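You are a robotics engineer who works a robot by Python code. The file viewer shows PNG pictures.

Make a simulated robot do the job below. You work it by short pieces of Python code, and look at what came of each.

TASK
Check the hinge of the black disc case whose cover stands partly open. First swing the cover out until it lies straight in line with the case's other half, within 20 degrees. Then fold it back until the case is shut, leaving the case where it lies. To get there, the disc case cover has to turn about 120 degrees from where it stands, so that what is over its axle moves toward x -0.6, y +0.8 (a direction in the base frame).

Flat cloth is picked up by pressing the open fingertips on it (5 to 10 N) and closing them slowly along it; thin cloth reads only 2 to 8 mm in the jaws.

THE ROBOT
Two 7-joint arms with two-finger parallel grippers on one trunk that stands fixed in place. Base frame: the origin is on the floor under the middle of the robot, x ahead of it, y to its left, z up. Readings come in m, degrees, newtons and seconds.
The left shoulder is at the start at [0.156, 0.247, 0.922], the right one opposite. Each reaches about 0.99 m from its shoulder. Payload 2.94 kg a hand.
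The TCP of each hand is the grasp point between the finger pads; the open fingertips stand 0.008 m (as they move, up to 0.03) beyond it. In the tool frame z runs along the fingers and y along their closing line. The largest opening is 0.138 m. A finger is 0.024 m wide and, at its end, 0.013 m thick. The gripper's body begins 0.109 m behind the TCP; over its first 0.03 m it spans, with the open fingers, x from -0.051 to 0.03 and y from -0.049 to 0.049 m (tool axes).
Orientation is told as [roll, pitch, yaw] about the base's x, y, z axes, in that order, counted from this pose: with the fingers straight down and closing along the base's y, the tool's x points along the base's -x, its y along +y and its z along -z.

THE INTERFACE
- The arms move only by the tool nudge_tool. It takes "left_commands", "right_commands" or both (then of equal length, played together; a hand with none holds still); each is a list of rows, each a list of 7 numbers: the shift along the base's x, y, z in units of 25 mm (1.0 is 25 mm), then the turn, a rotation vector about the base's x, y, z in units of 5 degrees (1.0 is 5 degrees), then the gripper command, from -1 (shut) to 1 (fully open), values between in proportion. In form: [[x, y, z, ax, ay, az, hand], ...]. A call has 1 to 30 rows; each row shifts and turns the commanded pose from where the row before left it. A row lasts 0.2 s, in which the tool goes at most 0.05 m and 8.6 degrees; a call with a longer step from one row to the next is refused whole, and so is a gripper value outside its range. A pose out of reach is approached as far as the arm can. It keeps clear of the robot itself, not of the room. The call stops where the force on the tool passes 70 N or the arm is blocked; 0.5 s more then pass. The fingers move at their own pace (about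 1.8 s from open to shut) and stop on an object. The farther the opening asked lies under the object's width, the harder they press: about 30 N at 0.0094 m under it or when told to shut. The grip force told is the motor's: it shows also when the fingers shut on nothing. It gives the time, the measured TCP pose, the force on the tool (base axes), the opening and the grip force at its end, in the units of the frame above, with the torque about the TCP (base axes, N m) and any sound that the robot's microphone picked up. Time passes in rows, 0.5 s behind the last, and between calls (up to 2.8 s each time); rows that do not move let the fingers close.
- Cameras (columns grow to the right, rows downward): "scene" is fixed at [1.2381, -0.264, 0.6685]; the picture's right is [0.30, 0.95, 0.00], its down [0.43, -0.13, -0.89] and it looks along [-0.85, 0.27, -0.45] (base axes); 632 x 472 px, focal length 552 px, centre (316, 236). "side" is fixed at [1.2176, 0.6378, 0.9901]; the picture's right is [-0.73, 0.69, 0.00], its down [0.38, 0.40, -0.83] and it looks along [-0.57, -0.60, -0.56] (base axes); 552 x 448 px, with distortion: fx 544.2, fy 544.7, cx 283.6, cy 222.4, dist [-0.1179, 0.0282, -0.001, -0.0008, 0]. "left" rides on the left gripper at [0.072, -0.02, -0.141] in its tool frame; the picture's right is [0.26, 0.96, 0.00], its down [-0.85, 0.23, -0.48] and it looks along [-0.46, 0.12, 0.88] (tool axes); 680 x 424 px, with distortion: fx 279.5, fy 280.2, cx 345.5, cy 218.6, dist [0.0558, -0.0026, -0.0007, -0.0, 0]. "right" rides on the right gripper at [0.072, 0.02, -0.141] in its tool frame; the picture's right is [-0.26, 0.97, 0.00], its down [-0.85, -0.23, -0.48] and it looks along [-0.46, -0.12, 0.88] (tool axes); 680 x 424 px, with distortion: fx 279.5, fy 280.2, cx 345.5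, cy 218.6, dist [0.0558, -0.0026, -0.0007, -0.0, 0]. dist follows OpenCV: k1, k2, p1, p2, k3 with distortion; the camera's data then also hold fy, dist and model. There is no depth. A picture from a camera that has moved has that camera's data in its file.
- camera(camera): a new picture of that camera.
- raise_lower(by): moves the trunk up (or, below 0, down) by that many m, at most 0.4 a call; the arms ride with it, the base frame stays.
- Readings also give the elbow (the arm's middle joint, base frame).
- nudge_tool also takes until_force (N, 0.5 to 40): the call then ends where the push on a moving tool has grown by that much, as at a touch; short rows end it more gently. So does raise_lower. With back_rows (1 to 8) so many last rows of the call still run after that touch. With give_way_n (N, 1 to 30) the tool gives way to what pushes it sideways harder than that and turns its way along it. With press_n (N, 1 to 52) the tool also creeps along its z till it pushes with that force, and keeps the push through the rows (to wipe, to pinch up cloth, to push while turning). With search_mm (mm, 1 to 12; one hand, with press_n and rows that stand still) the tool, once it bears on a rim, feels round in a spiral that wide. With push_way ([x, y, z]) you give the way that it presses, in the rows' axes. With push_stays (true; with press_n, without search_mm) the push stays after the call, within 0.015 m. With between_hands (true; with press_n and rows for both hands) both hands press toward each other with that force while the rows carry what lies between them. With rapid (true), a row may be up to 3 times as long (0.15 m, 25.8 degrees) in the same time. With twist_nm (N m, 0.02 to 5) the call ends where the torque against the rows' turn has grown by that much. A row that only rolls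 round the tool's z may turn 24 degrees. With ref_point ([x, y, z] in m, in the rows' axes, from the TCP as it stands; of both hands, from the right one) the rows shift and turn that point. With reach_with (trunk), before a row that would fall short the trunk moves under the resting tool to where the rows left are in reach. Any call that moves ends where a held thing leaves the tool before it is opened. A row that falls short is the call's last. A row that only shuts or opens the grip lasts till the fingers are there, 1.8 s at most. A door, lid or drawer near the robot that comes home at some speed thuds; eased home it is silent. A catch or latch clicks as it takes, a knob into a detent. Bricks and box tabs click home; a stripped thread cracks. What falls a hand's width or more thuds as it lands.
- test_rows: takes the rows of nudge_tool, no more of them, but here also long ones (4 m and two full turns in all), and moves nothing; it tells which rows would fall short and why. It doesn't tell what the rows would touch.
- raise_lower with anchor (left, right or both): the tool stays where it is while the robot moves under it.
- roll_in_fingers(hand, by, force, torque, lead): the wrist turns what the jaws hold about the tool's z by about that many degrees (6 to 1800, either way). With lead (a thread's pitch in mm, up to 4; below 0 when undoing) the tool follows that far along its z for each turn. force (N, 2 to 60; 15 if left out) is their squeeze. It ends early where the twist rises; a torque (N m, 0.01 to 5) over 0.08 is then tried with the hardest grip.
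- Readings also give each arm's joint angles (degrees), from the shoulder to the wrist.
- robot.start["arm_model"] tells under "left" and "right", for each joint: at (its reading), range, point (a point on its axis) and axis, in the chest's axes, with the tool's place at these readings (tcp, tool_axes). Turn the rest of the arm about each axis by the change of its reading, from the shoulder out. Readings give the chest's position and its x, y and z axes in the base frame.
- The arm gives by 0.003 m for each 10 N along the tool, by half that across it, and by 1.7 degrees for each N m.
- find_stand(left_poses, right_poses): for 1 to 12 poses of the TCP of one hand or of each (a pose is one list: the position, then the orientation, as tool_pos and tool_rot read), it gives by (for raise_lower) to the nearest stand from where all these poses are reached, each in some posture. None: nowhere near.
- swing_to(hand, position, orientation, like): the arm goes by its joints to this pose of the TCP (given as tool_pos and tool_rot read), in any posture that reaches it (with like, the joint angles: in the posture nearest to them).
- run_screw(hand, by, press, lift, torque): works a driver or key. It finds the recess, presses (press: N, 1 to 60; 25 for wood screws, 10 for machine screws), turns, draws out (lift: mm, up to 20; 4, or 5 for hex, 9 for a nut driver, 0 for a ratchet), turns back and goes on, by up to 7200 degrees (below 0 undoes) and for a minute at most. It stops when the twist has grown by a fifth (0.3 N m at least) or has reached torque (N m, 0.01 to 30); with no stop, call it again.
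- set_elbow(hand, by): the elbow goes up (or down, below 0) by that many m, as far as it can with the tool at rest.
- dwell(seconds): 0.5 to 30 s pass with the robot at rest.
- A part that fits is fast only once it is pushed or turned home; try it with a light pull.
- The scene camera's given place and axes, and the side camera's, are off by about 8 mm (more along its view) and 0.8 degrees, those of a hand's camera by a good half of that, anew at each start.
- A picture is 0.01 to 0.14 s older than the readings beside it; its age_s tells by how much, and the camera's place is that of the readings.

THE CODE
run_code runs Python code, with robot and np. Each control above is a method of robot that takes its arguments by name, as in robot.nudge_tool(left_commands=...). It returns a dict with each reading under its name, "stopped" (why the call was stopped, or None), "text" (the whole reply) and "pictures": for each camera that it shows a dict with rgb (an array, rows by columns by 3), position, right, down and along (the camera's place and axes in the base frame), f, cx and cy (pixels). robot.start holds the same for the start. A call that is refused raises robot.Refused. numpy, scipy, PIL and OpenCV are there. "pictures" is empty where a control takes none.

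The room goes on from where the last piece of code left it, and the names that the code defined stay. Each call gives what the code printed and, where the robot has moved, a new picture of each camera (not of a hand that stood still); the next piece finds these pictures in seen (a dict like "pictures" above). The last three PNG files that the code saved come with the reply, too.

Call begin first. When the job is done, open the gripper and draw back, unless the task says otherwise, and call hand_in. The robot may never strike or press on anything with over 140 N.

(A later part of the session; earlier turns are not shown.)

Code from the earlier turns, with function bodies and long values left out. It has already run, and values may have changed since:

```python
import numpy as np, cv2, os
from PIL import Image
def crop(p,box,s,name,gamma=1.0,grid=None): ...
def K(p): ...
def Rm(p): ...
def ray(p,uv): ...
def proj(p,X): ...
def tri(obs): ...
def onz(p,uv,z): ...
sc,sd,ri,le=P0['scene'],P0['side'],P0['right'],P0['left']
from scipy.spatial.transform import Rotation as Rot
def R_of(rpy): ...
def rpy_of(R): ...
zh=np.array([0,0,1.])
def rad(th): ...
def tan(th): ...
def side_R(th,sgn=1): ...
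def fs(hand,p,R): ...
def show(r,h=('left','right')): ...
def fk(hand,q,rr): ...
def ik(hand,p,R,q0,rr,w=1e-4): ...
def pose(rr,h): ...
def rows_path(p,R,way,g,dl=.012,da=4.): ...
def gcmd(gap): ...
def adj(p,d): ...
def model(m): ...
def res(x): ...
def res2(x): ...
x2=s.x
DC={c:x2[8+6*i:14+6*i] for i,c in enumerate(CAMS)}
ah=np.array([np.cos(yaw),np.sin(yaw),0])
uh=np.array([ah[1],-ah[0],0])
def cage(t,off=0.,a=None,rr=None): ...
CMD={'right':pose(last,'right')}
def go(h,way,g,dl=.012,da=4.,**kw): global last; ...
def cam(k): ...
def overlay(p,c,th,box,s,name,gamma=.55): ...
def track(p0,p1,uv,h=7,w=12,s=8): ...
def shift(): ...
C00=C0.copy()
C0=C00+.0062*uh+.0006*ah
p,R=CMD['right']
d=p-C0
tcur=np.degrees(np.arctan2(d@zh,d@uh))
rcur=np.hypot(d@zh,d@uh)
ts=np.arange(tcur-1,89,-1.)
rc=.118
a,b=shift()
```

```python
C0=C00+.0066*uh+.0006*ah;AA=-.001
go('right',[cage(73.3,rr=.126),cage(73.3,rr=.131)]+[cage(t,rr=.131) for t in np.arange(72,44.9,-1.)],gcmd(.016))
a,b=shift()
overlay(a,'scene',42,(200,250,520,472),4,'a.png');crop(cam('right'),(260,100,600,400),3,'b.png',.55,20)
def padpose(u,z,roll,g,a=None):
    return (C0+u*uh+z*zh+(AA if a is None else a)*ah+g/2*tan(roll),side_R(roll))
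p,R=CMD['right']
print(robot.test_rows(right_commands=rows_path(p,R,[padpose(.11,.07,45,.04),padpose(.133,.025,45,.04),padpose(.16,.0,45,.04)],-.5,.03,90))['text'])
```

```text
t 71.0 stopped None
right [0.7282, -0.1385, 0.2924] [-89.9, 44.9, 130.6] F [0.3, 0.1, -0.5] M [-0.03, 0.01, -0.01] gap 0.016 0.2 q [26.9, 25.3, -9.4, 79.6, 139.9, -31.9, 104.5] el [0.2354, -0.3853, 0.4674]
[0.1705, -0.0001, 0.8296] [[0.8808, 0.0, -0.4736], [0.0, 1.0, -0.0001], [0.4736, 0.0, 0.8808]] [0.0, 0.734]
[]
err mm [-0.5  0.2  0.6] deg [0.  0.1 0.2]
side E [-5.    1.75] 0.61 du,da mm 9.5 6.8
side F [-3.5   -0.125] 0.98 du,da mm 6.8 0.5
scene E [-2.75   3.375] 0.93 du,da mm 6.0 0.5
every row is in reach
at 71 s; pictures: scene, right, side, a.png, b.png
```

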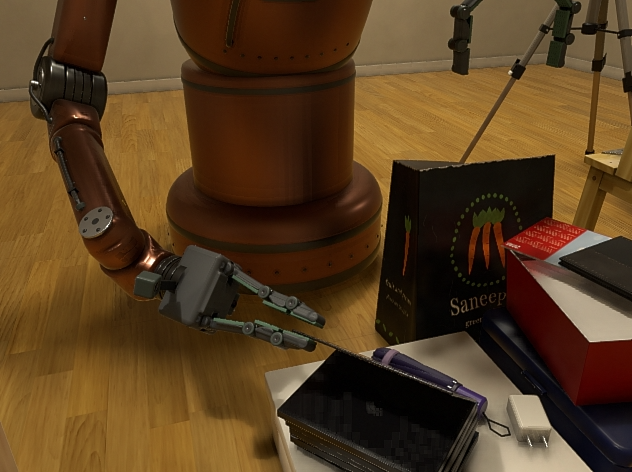

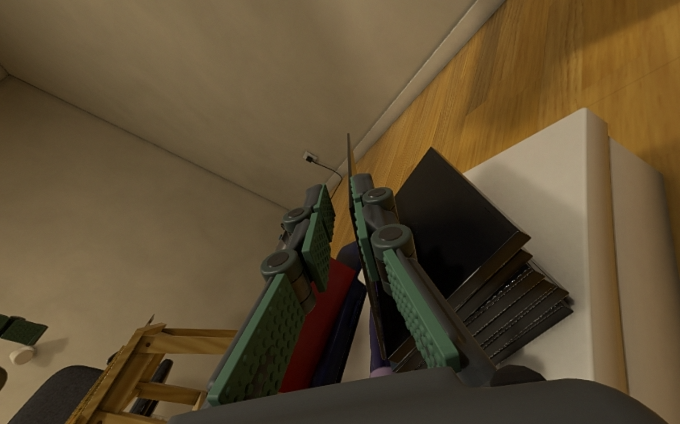

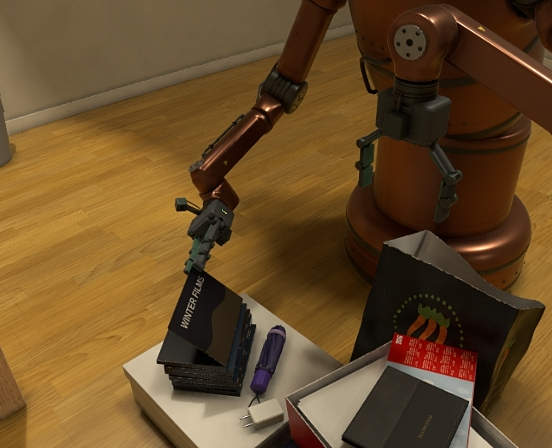

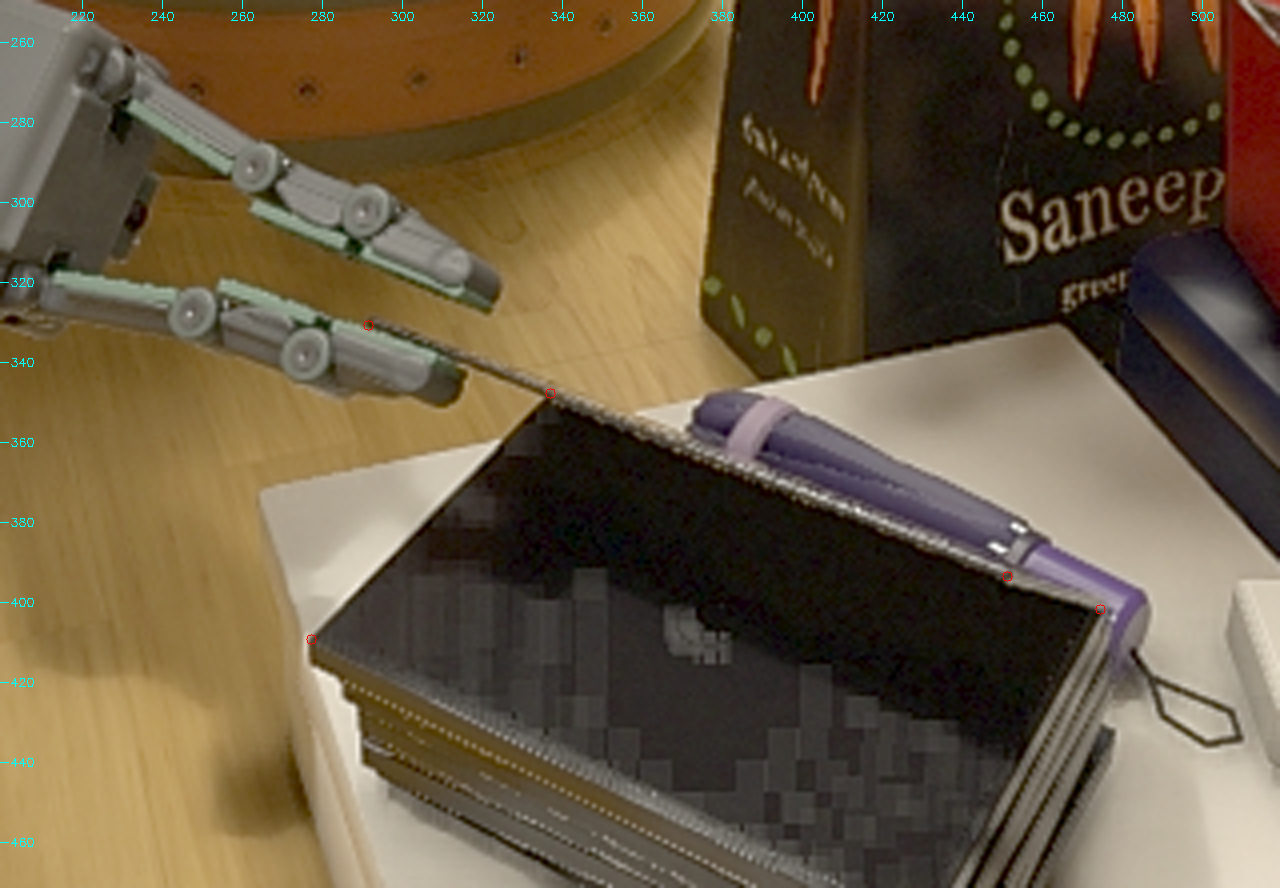

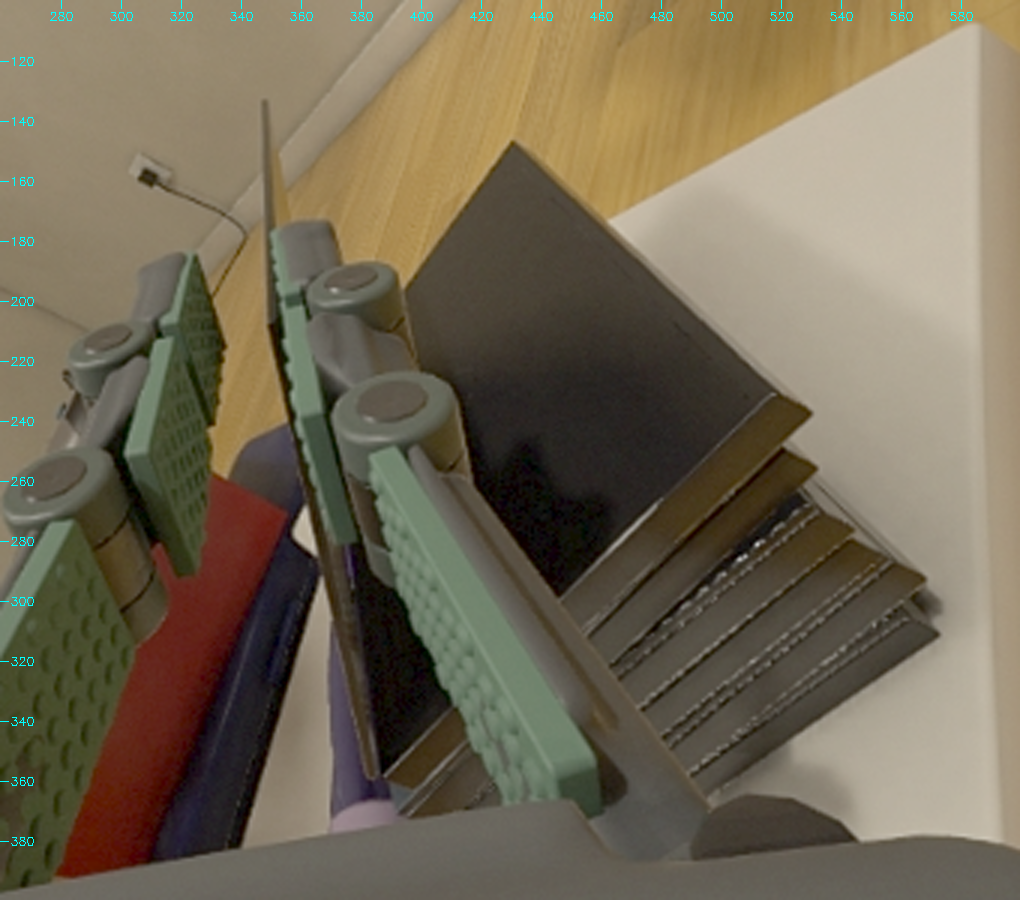

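```python
p,R=CMD['right'];pc=p-.008*tan(45)-C0;u0,z0=pc@uh,pc@zh;print(u0,z0,np.degrees(np.arctan2(z0,u0)),np.hypot(u0,z0))
rows=[]
for g in (.020,.024,.028,.032,.036):
    rows.append([*map(float,.002*tan(45)/.025),0,0,0,gcmd(g)])
last=robot.nudge_tool(right_commands=rows);CMD['right']=(p+.01*tan(45),R)
G=.036;AA=0.
go('right',[padpose(.1315*np.cos(np.radians(t)),.1315*np.sin(np.radians(t)),45,G) for t in np.arange(40.5,12.9,-1.)],gcmd(G))
a,b=shift()
overlay(a,'scene',14,(190,290,500,472),4,'a.png');crop(cam('right'),(260,100,600,400),3,'b.png',.55,20);overlay(b,'side',14,(130,235,290,428),5,'c.png')
```

```text
0.09828784258493009 0.08697413408594534 41.505361072746666 0.13124404748406687
t 78.4 stopped None
right [0.7435, -0.1552, 0.2431] [-89.5, 44.7, 130.7] F [0.3, -0.8, -0.5] M [-0.01, 0.0, -0.03] gap 0.0357 0.1 q [31.6, 21.2, -3.9, 64.8, 138.8, -42.6, 99.2] el [0.2661, -0.3585, 0.4623]
[0.1812, -0.0006, 0.8291] [[0.8747, -0.0001, -0.4846], [0.0, 1.0, -0.0001], [0.4846, 0.0001, 0.8747]] [0.0, 0.734]
[]
err mm [-0.5  0.1  0.5] deg [-0.   0.5  0. ]
side E [-11.125  -4.5  ] 0.77 du,da mm 28.3 -11.9
side F [-3.    -0.625] 0.98 du,da mm 6.2 -0.9
scene E [-1.875  1.75 ] 0.92 du,da mm 3.4 -0.2
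at 78 s; pictures: scene, right, side, a.png, b.png, c.png
```

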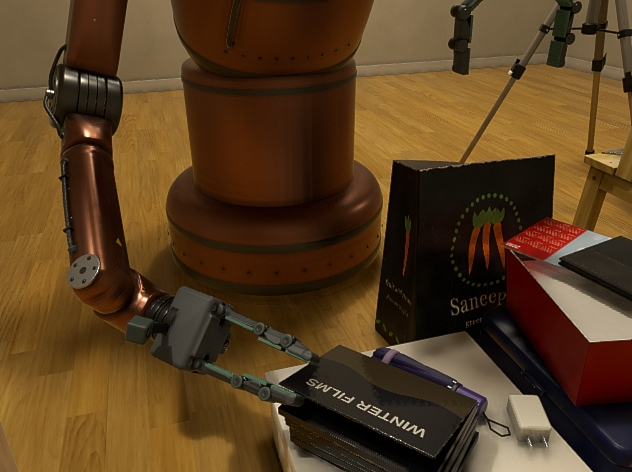

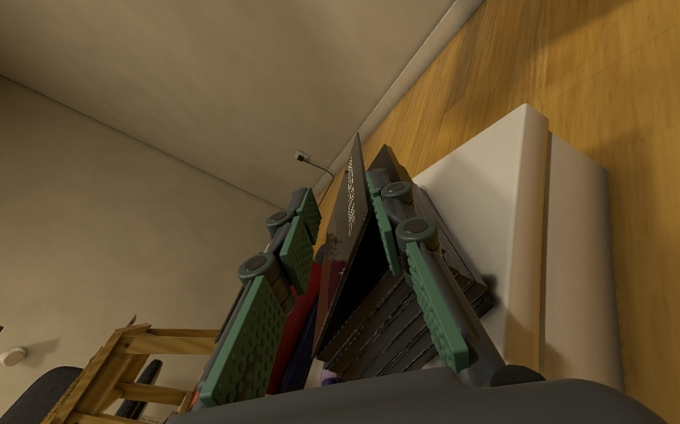

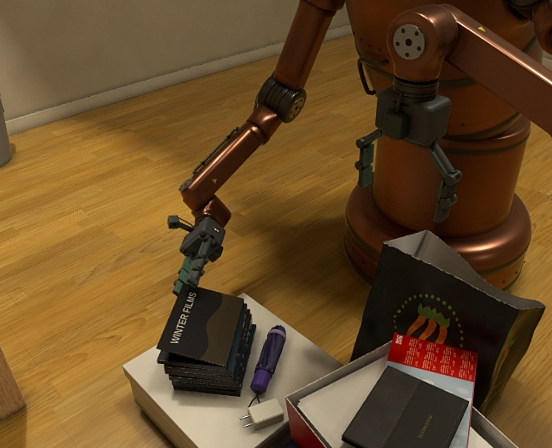

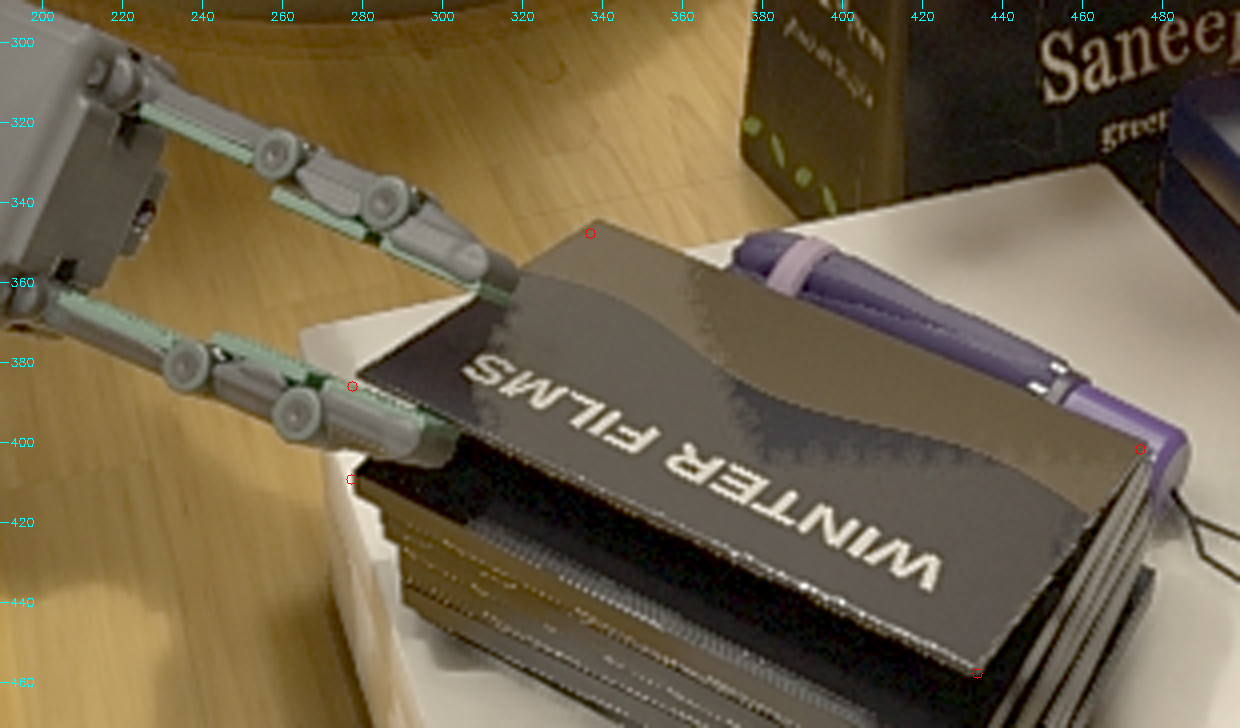

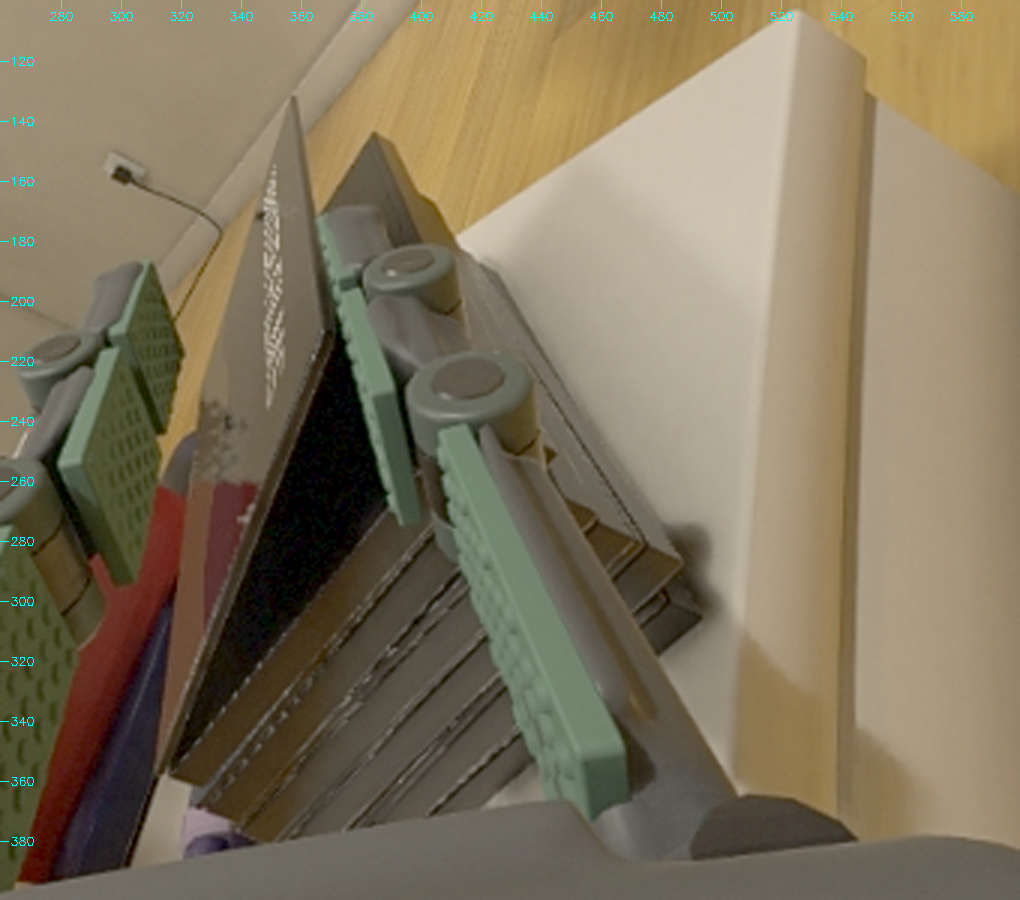

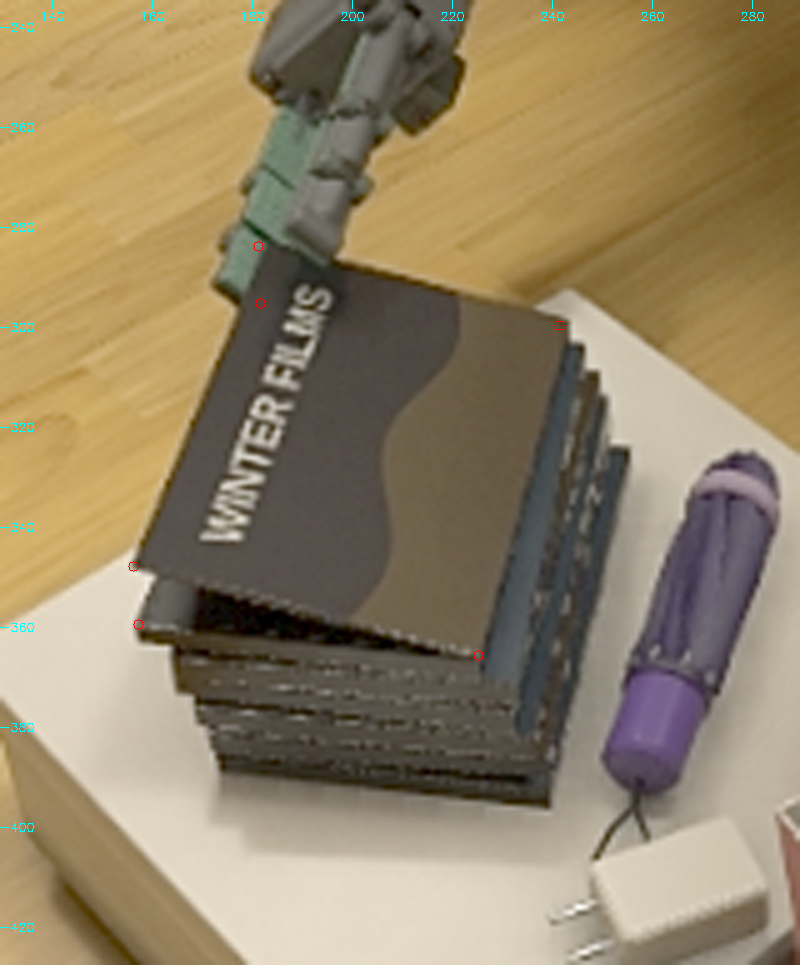

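```python
go('right',[padpose(.134,.0215,45,G),padpose(.1385,.0135,45,G),padpose(.146,.008,45,G),padpose(.156,.008,45,G)],gcmd(G),dl=.0012)
a,b=shift()
overlay(a,'scene',0,(190,290,500,472),4,'a.png');crop(cam('right'),(260,100,600,400),3,'b.png',.55,20);overlay(b,'side',0,(130,235,290,428),5,'c.png')
```

```text
t 85.9 stopped None
right [0.7607, -0.1766, 0.2211] [-89.8, 44.8, 130.6] F [0.2, 0.1, -0.1] M [-0.01, 0.01, 0.0] gap 0.0357 0.0 q [35.8, 20.6, 0.1, 54.8, 138.3, -49.8, 96.3] el [0.2892, -0.3528, 0.4662]
[0.1952, 0.0015, 0.8297] [[0.8662, 0.0, -0.4997], [0.0, 1.0, -0.0001], [0.4997, 0.0001, 0.8662]] [0.0, 0.734]
[]
err mm [-1.5  0.1  1.2] deg [0.1 0.2 0.2]
side E [ 1.125 -1.   ] 0.69 du,da mm -1.6 -3.5
side F [-2.375 -1.125] 0.93 du,da mm 5.4 -2.2
scene E [-0.375 -3.5  ] 0.98 du,da mm -4.3 -3.7
at 86 s; pictures: scene, right, left, side, a.png, b.png, c.png
```

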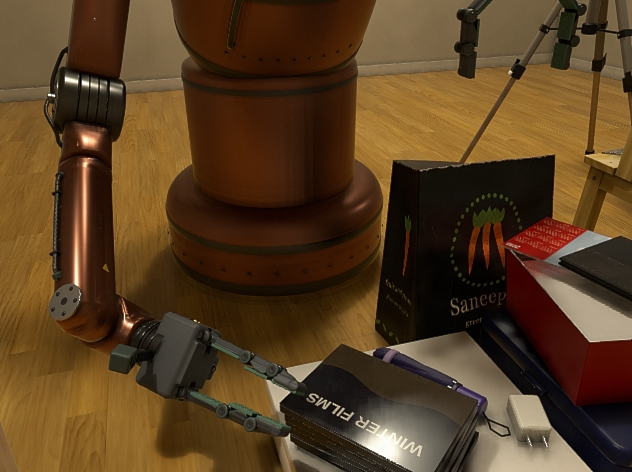

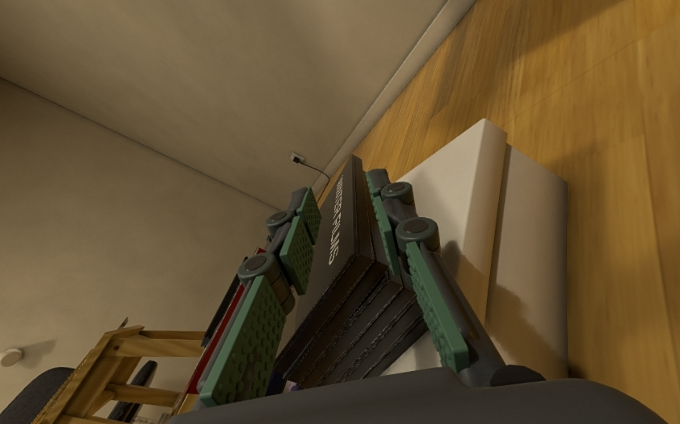

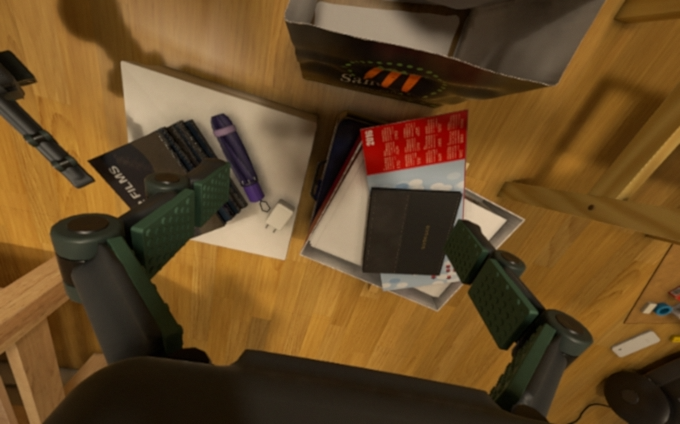

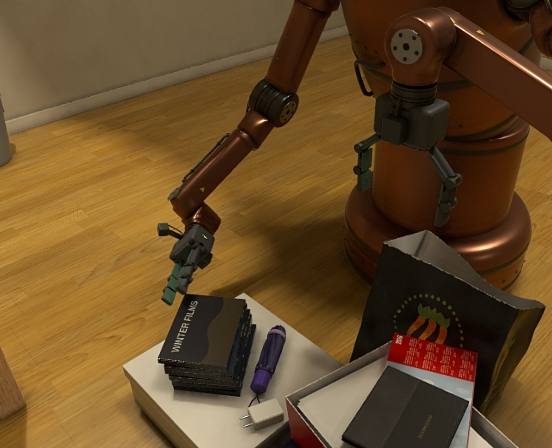

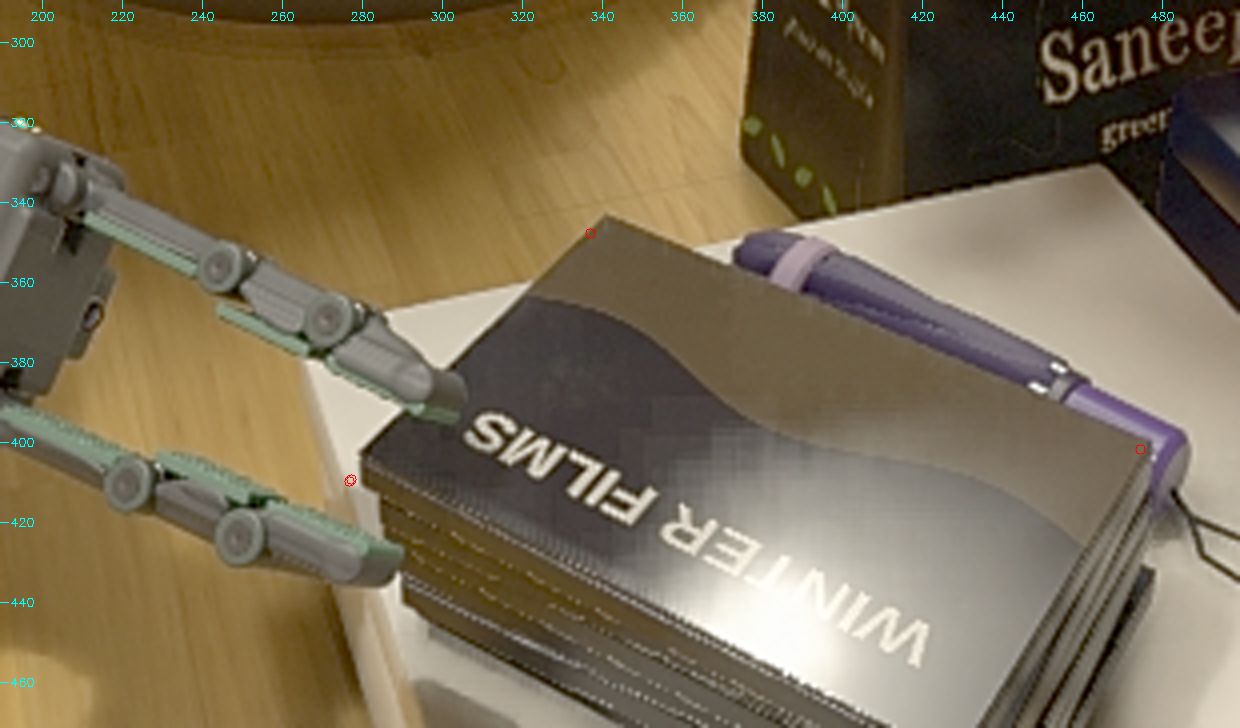

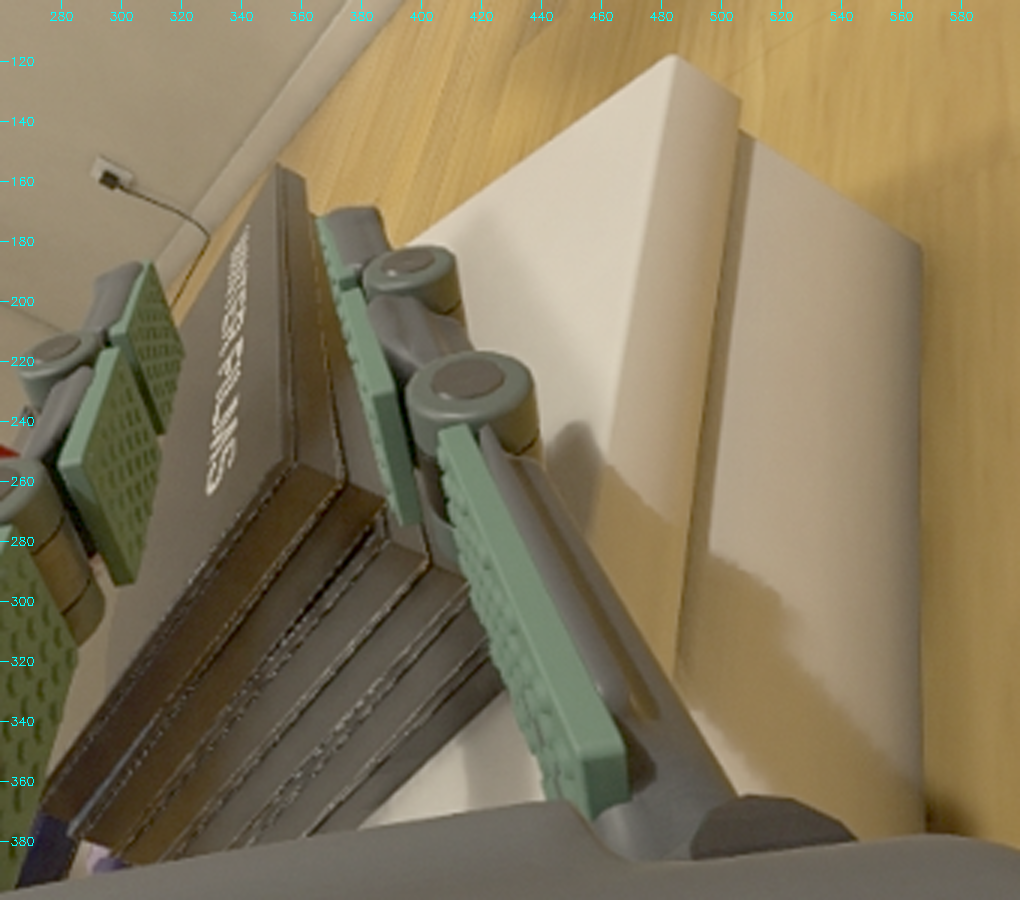

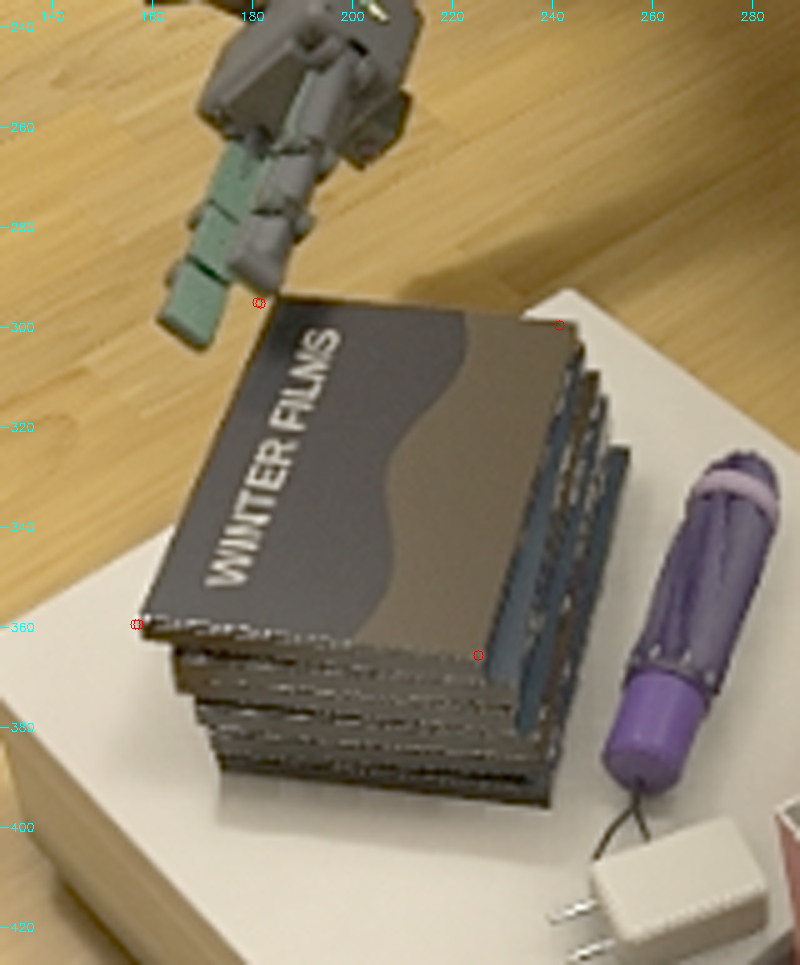

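```python
go('right',[padpose(.165,.015,45,G,a=-.01),padpose(.165,.06,45,G,a=-.04)],gcmd(G),dl=.008)
Rpr=Rot.from_rotvec(-uh*np.radians(25)).as_matrix()@side_R(90);print(Rpr[:,2])
tipt=C00+.108*uh+.085*ah+.002*zh
low=Rpr@np.array([-.012,0,.029])
ppre=tipt-low+.03*zh
p,R=CMD['right']
print(robot.test_rows(right_commands=rows_path(p,R,[(ppre+.03*zh-.04*ah,Rpr),(ppre,Rpr),(ppre-.04*zh,Rpr)],-1,.03,15))['text'])
assert Rpr[2,2]<0
go('right',[(ppre+.03*zh-.04*ah,Rpr),(ppre,Rpr)],gcmd(.002),dl=.008,da=3)
```

```text
t 89.0 stopped None
right [0.7375, -0.2085, 0.2716] [-89.4, 44.8, 130.8] F [-0.5, -0.4, -0.2] M [-0.02, 0.0, -0.02] gap 0.0357 0.1 q [27.9, 26.8, -2.5, 71.3, 139.2, -42.4, 105.1] el [0.2459, -0.3997, 0.4743]
[0.1797, -0.0003, 0.829] [[0.8754, 0.0, -0.4834], [0.0, 1.0, 0.0], [0.4834, 0.0, 0.8754]] [0.0, 0.734]
[]
err mm [-0.   1.  -0.3] deg [-0.1  0.5  0.1]
[ 0.69121225  0.58619061 -0.42261826]
every row is in reach
t 95.3 stopped None
right [0.7816, -0.1054, 0.2547] [-0.2, 64.7, -139.8] F [-1.2, 0.1, 0.0] M [-0.02, 0.01, -0.02] gap 0.0 24.0 q [58.6, 56.9, -67.6, 101.8, 138.8, 22.7, 97.4] el [0.4064, -0.4948, 0.6251]
[0.2621, 0.0008, 0.8254] [[0.8232, -0.0001, -0.5677], [0.0, 1.0, -0.0001], [0.5677, 0.0001, 0.8232]] [0.0, 0.734]
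[]
err mm [-1.7 -1.5  0.4] deg [-0.1  0.3  0.1]
at 95 s; pictures: scene, right, left, side
```

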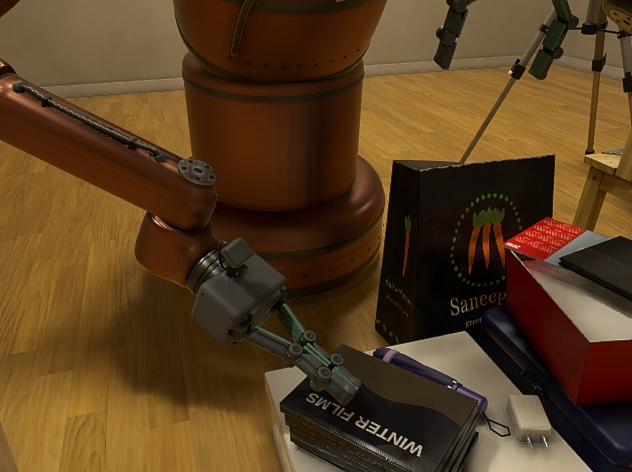

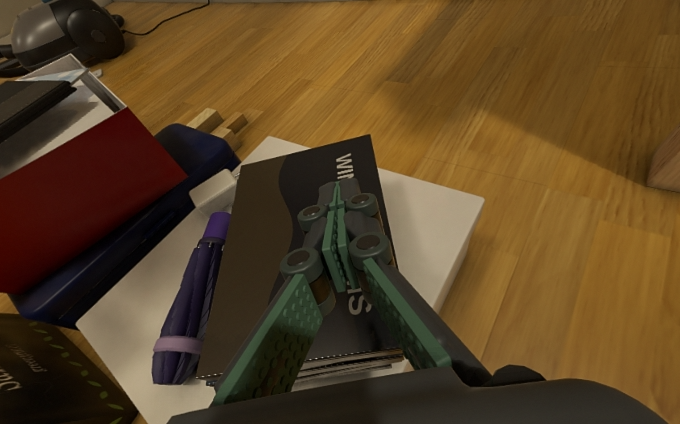

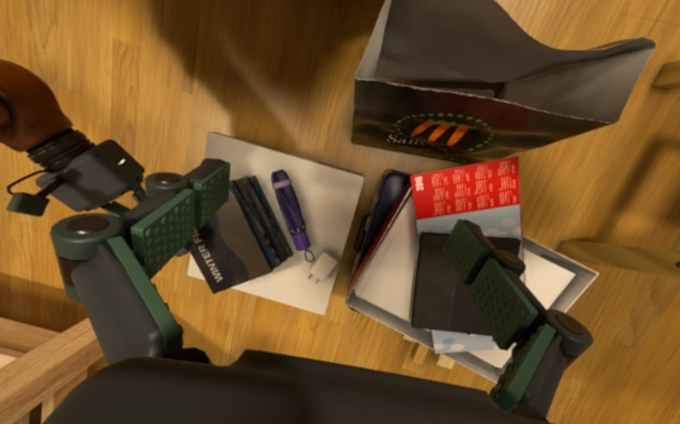

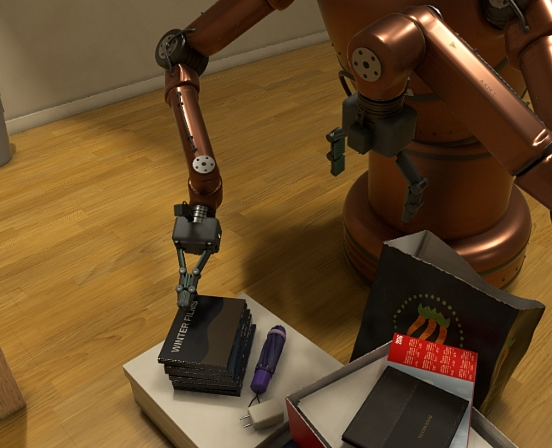

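```python
show(last)
go('right',[(ppre-.02*zh,Rpr)],gcmd(.002),dl=.004)
last=robot.nudge_tool(right_commands=[[0,0,-.03,0,0,0,gcmd(.002)]]*24,until_force=4);print(last['text'])
p,R=pose(last,'right');print('tip z',(p+R@np.array([-.012,0,.029]))[2])
CMD['right']=(p,R)
go('right',[(p+.03*zh,R)],gcmd(.002),dl=.005)
```

```text
t 95.3 stopped None
left [0.5768, 0.175, 0.5384] [-9.5, 13.3, -1.2] F [-0.4, -0.1, -0.3] M [0.04, -0.03, -0.02] gap 0.138 0.0 q [59.3, 54.8, -14.5, 145.7, 95.4, -116.4, 88.8] el [0.4246, 0.4969, 0.6412]
right [0.7816, -0.1054, 0.2547] [-0.2, 64.7, -139.8] F [-1.2, 0.1, 0.0] M [-0.02, 0.01, -0.02] gap 0.0 24.0 q [58.6, 56.9, -67.6, 101.8, 138.8, 22.7, 97.4] el [0.4064, -0.4948, 0.6251]
[0.2621, 0.0008, 0.8254] [[0.8232, -0.0001, -0.5677], [0.0, 1.0, -0.0001], [0.5677, 0.0001, 0.8232]] [0.0, 0.734]
t 97.4 stopped None
right [0.7828, -0.1043, 0.2334] [-0.5, 64.9, -140.2] F [-0.6, -0.3, 0.1] M [-0.04, 0.03, 0.01] gap 0.0 23.3 q [55.9, 53.9, -65.0, 98.1, 135.0, 20.5, 98.4] el [0.3977, -0.4858, 0.6052]
[0.2635, 0.0003, 0.8251] [[0.822, 0.0, -0.5695], [0.0, 1.0, -0.0001], [0.5695, 0.0001, 0.822]] [0.0, 0.734]
[]
err mm [-0.5 -0.4 -0.9] deg [ 0.1  0.2 -0. ]
t: 101.2
left_tool_pos: [0.5727, 0.1744, 0.539]
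left_tool_rot: [-9.6, 12.9, -1.3]
left_ft_force: [-0.7, -0.3, -0.2]
left_moment: [-0.02, 0.02, -0.01]
left_finger_gap: 0.138
left_finger_force: 0.0
left_joint angles: [59.3, 54.6, -14.9, 145.5, 95.0, -116.3, 88.4]
left_elbow: [0.4255, 0.4939, 0.6398]
right_tool_pos: [0.7798, -0.1025, 0.226]
right_tool_rot: [-1.3, 65.4, -140.6]
right_ft_force: [0.8, -0.4, 0.5]
right_moment: [0.0, -0.01, -0.02]
right_finger_gap: 0.0
right_finger_force: 24.3
right_joint angles: [54.0, 51.8, -62.8, 95.6, 131.8, 18.1, 99.7]
right_elbow: [0.3923, -0.4792, 0.589]
right joints allow a turn about the tool's z of: [100.0, -330.0]
trunk travel left (down, up): [-0.001, 0.733]
chest position: [0.2569, 0.0004, 0.8255]
chest axes: [[0.8265, 0.0001, -0.563], [-0.0001, 1.0, -0.0001], [0.563, 0.0001, 0.8265]]
stopped in row 17 (right hand): the force on the tool changed by as much as was asked; the commanded pose now lies on the row's line, as far along as the tool got
tip z 0.2030201309729405
t 103.0 stopped None
right [0.7833, -0.1037, 0.2522] [-1.0, 64.8, -140.6] F [1.0, 0.1, -0.8] M [0.03, -0.02, -0.02] gap 0.0 24.3 q [58.2, 56.4, -66.9, 101.3, 138.6, 22.2, 97.4] el [0.4055, -0.4938, 0.6206]
[0.2637, 0.0006, 0.8259] [[0.8214, 0.0, -0.5703], [0.0, 1.0, 0.0], [0.5703, 0.0, 0.8214]] [-0.001, 0.733]
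[]
err mm [ 3.5 -1.2 -3.8] deg [-0.5  0.4 -0.3]
at 103 s; pictures: scene, side
```

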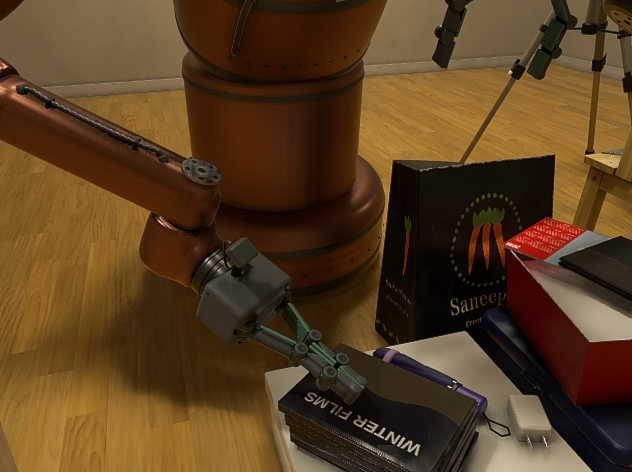

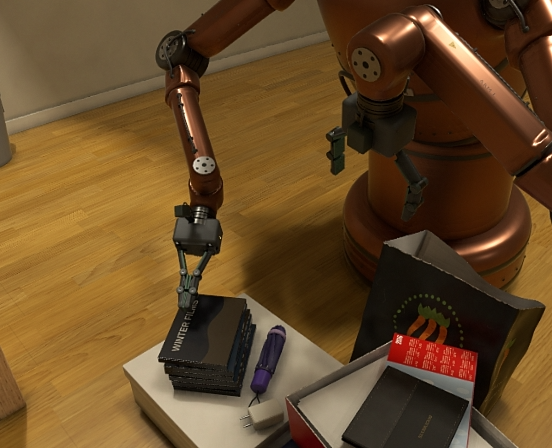

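```python
p,R=CMD['right']
go('right',[(p+.08*zh-.03*ah,R)],gcmd(.002),dl=.01)
go('right',[(p+.16*zh-.13*ah+.03*uh,R)],1,dl=.01)
show(last,('left',))
a,b=shift()
def pair(p0,p1,box,s,name):
    crop(p0,box,s,'t0.png',.55,20);crop(p1,box,s,'t1.png',.55,20)
    im=np.hstack([np.array(Image.open('t0.png')),np.array(Image.open('t1.png'))]);os.remove('t0.png');os.remove('t1.png');Image.fromarray(im).save(name)
pair(sc,a,(255,320,560,472),3,'a.png');pair(sd,b,(140,270,300,440),5,'b.png')
crop(cam('right'),(230,130,480,380),4,'c.png',.55,20)
```

```text
t 106.0 stopped None
right [0.7603, -0.125, 0.3322] [-0.6, 64.6, -140.2] F [-0.4, -0.5, -0.6] M [0.01, 0.0, 0.0] gap 0.0 23.7 q [63.2, 68.4, -70.8, 116.9, 148.5, 28.4, 94.2] el [0.4048, -0.5366, 0.6948]
[0.2645, 0.0, 0.8246] [[0.8219, 0.0, -0.5696], [0.0, 1.0, 0.0001], [0.5696, -0.0001, 0.8219]] [-0.001, 0.733]
[]
err mm [ 3.4 -3.1 -3.8] deg [-0.7  0.4 -0.2]
t 111.6 stopped None
right [0.7095, -0.2226, 0.4081] [1.2, 63.9, -139.3] F [-0.2, -0.6, -0.3] M [0.01, -0.02, 0.02] gap 0.1378 0.1 q [54.4, 87.6, -64.4, 129.6, 142.7, 24.9, 104.4] el [0.3373, -0.5955, 0.7826]
[0.2442, -0.0, 0.8279] [[0.8358, 0.0001, -0.5491], [-0.0001, 1.0, 0.0001], [0.5491, -0.0001, 0.8358]] [-0.001, 0.733]
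[]
err mm [  9.4 -13.1  -7.9] deg [-1.8  0.5 -1. ]
t 111.6 stopped None
left [0.5853, 0.177, 0.5325] [-9.2, 14.2, 0.3] F [0.1, 0.6, 0.8] M [-0.02, -0.01, 0.0] gap 0.138 0.1 q [59.5, 54.5, -16.6, 140.7, 93.6, -115.9, 86.1] el [0.4254, 0.4911, 0.6424]
[0.2442, -0.0, 0.8279] [[0.8358, 0.0001, -0.5491], [-0.0001, 1.0, 0.0001], [0.5491, -0.0001, 0.8358]] [-0.001, 0.733]
side E [ 1.   -2.25] 0.99 du,da mm -0.3 -7.5
side F [-2.125 -2.25 ] 0.94 du,da mm 5.7 -5.1
scene E [-2.   -4.75] 0.99 du,da mm -5.0 -6.6
at 112 s; pictures: scene, right, left, side, a.png, b.png, c.png
```

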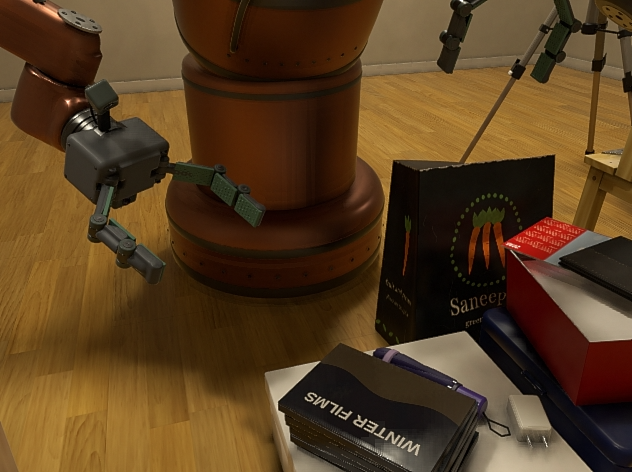

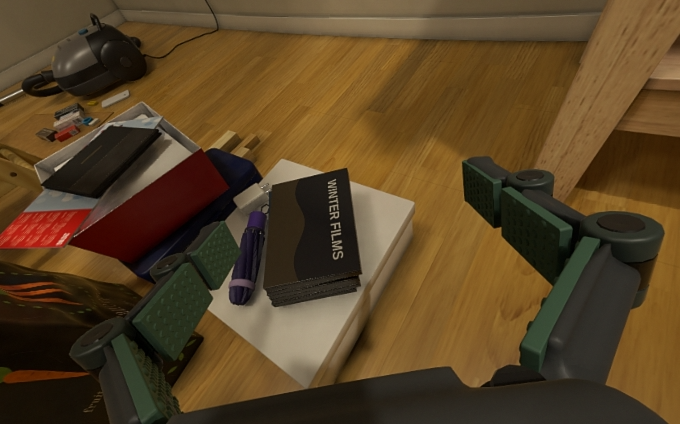

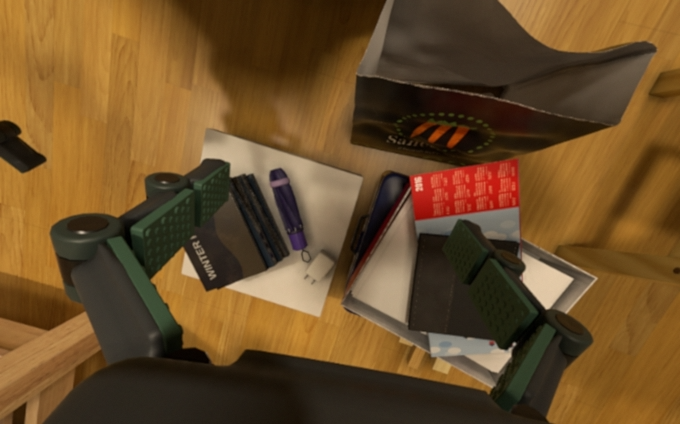

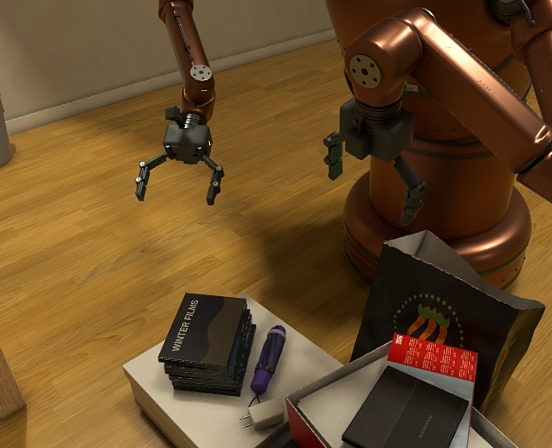

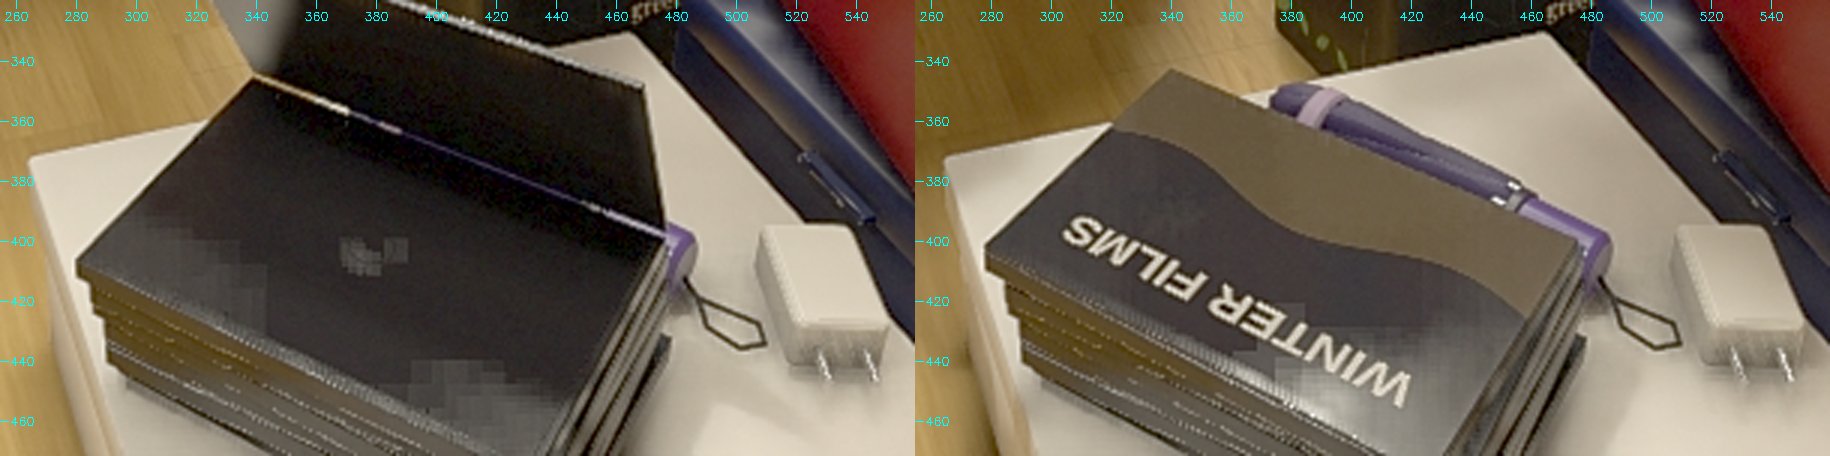

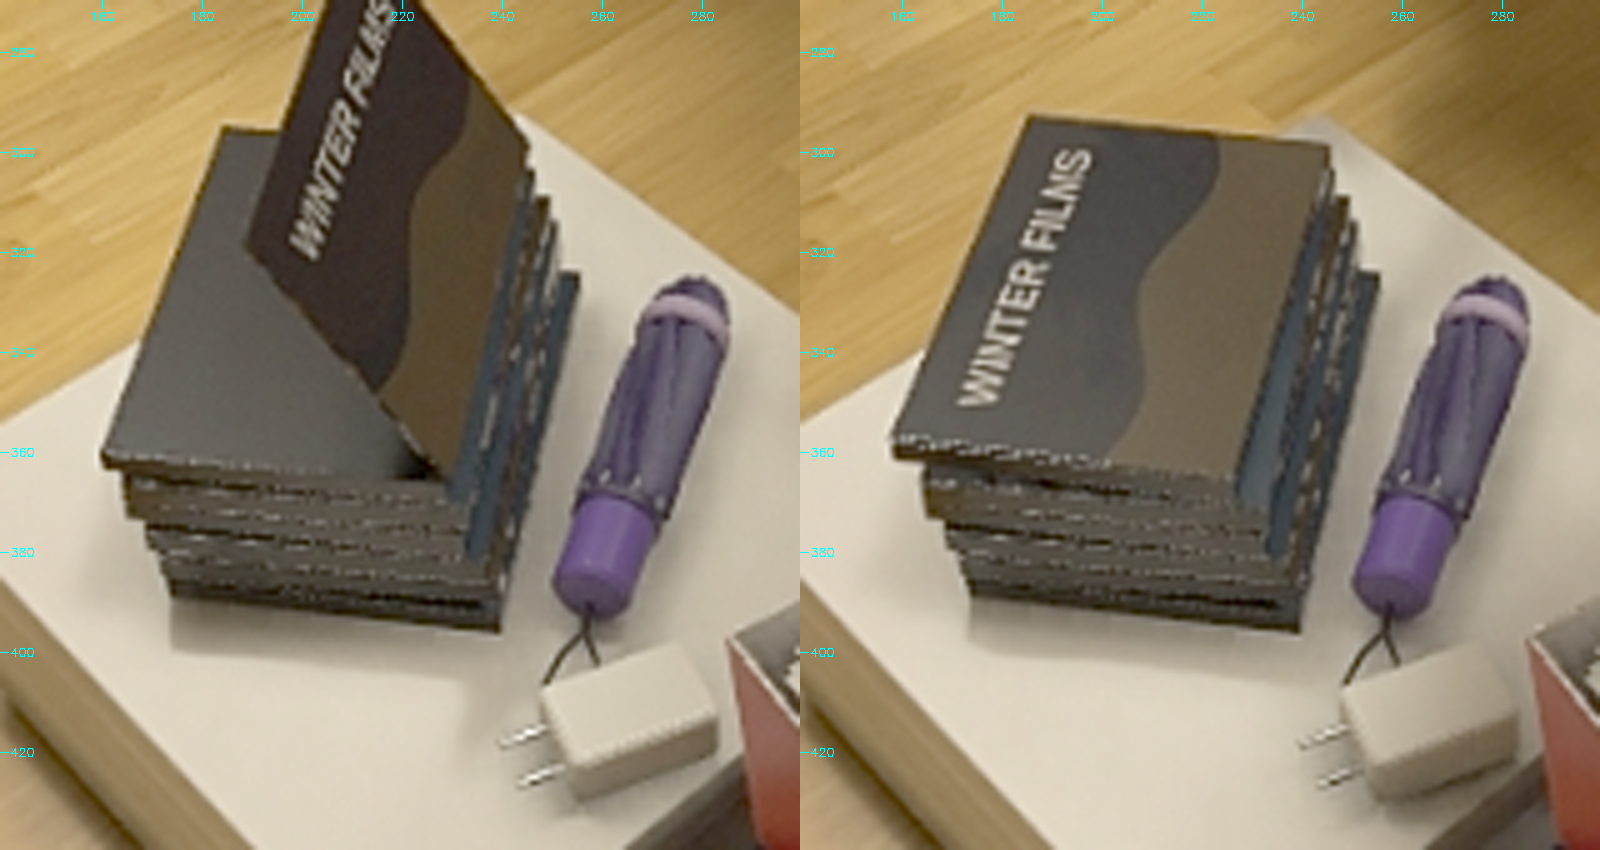

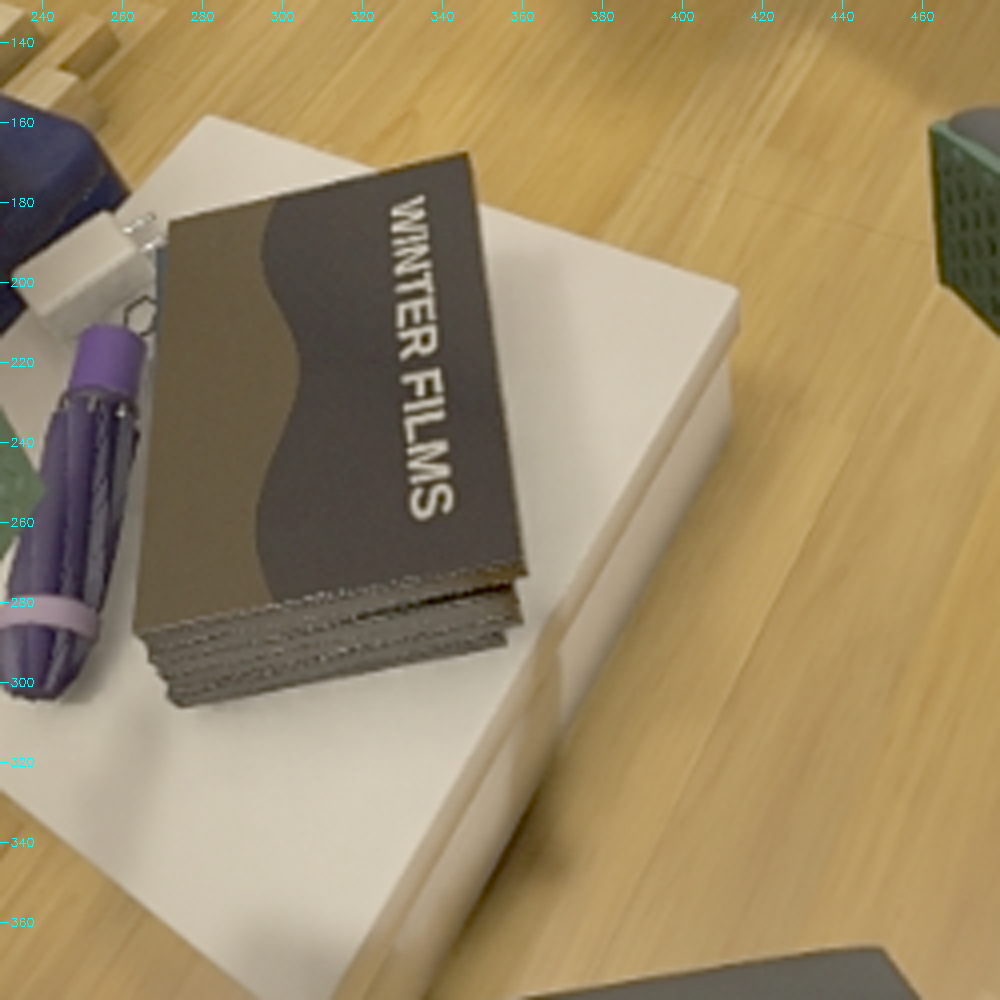

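Request:
hand_in()

```text
Handed in.
```

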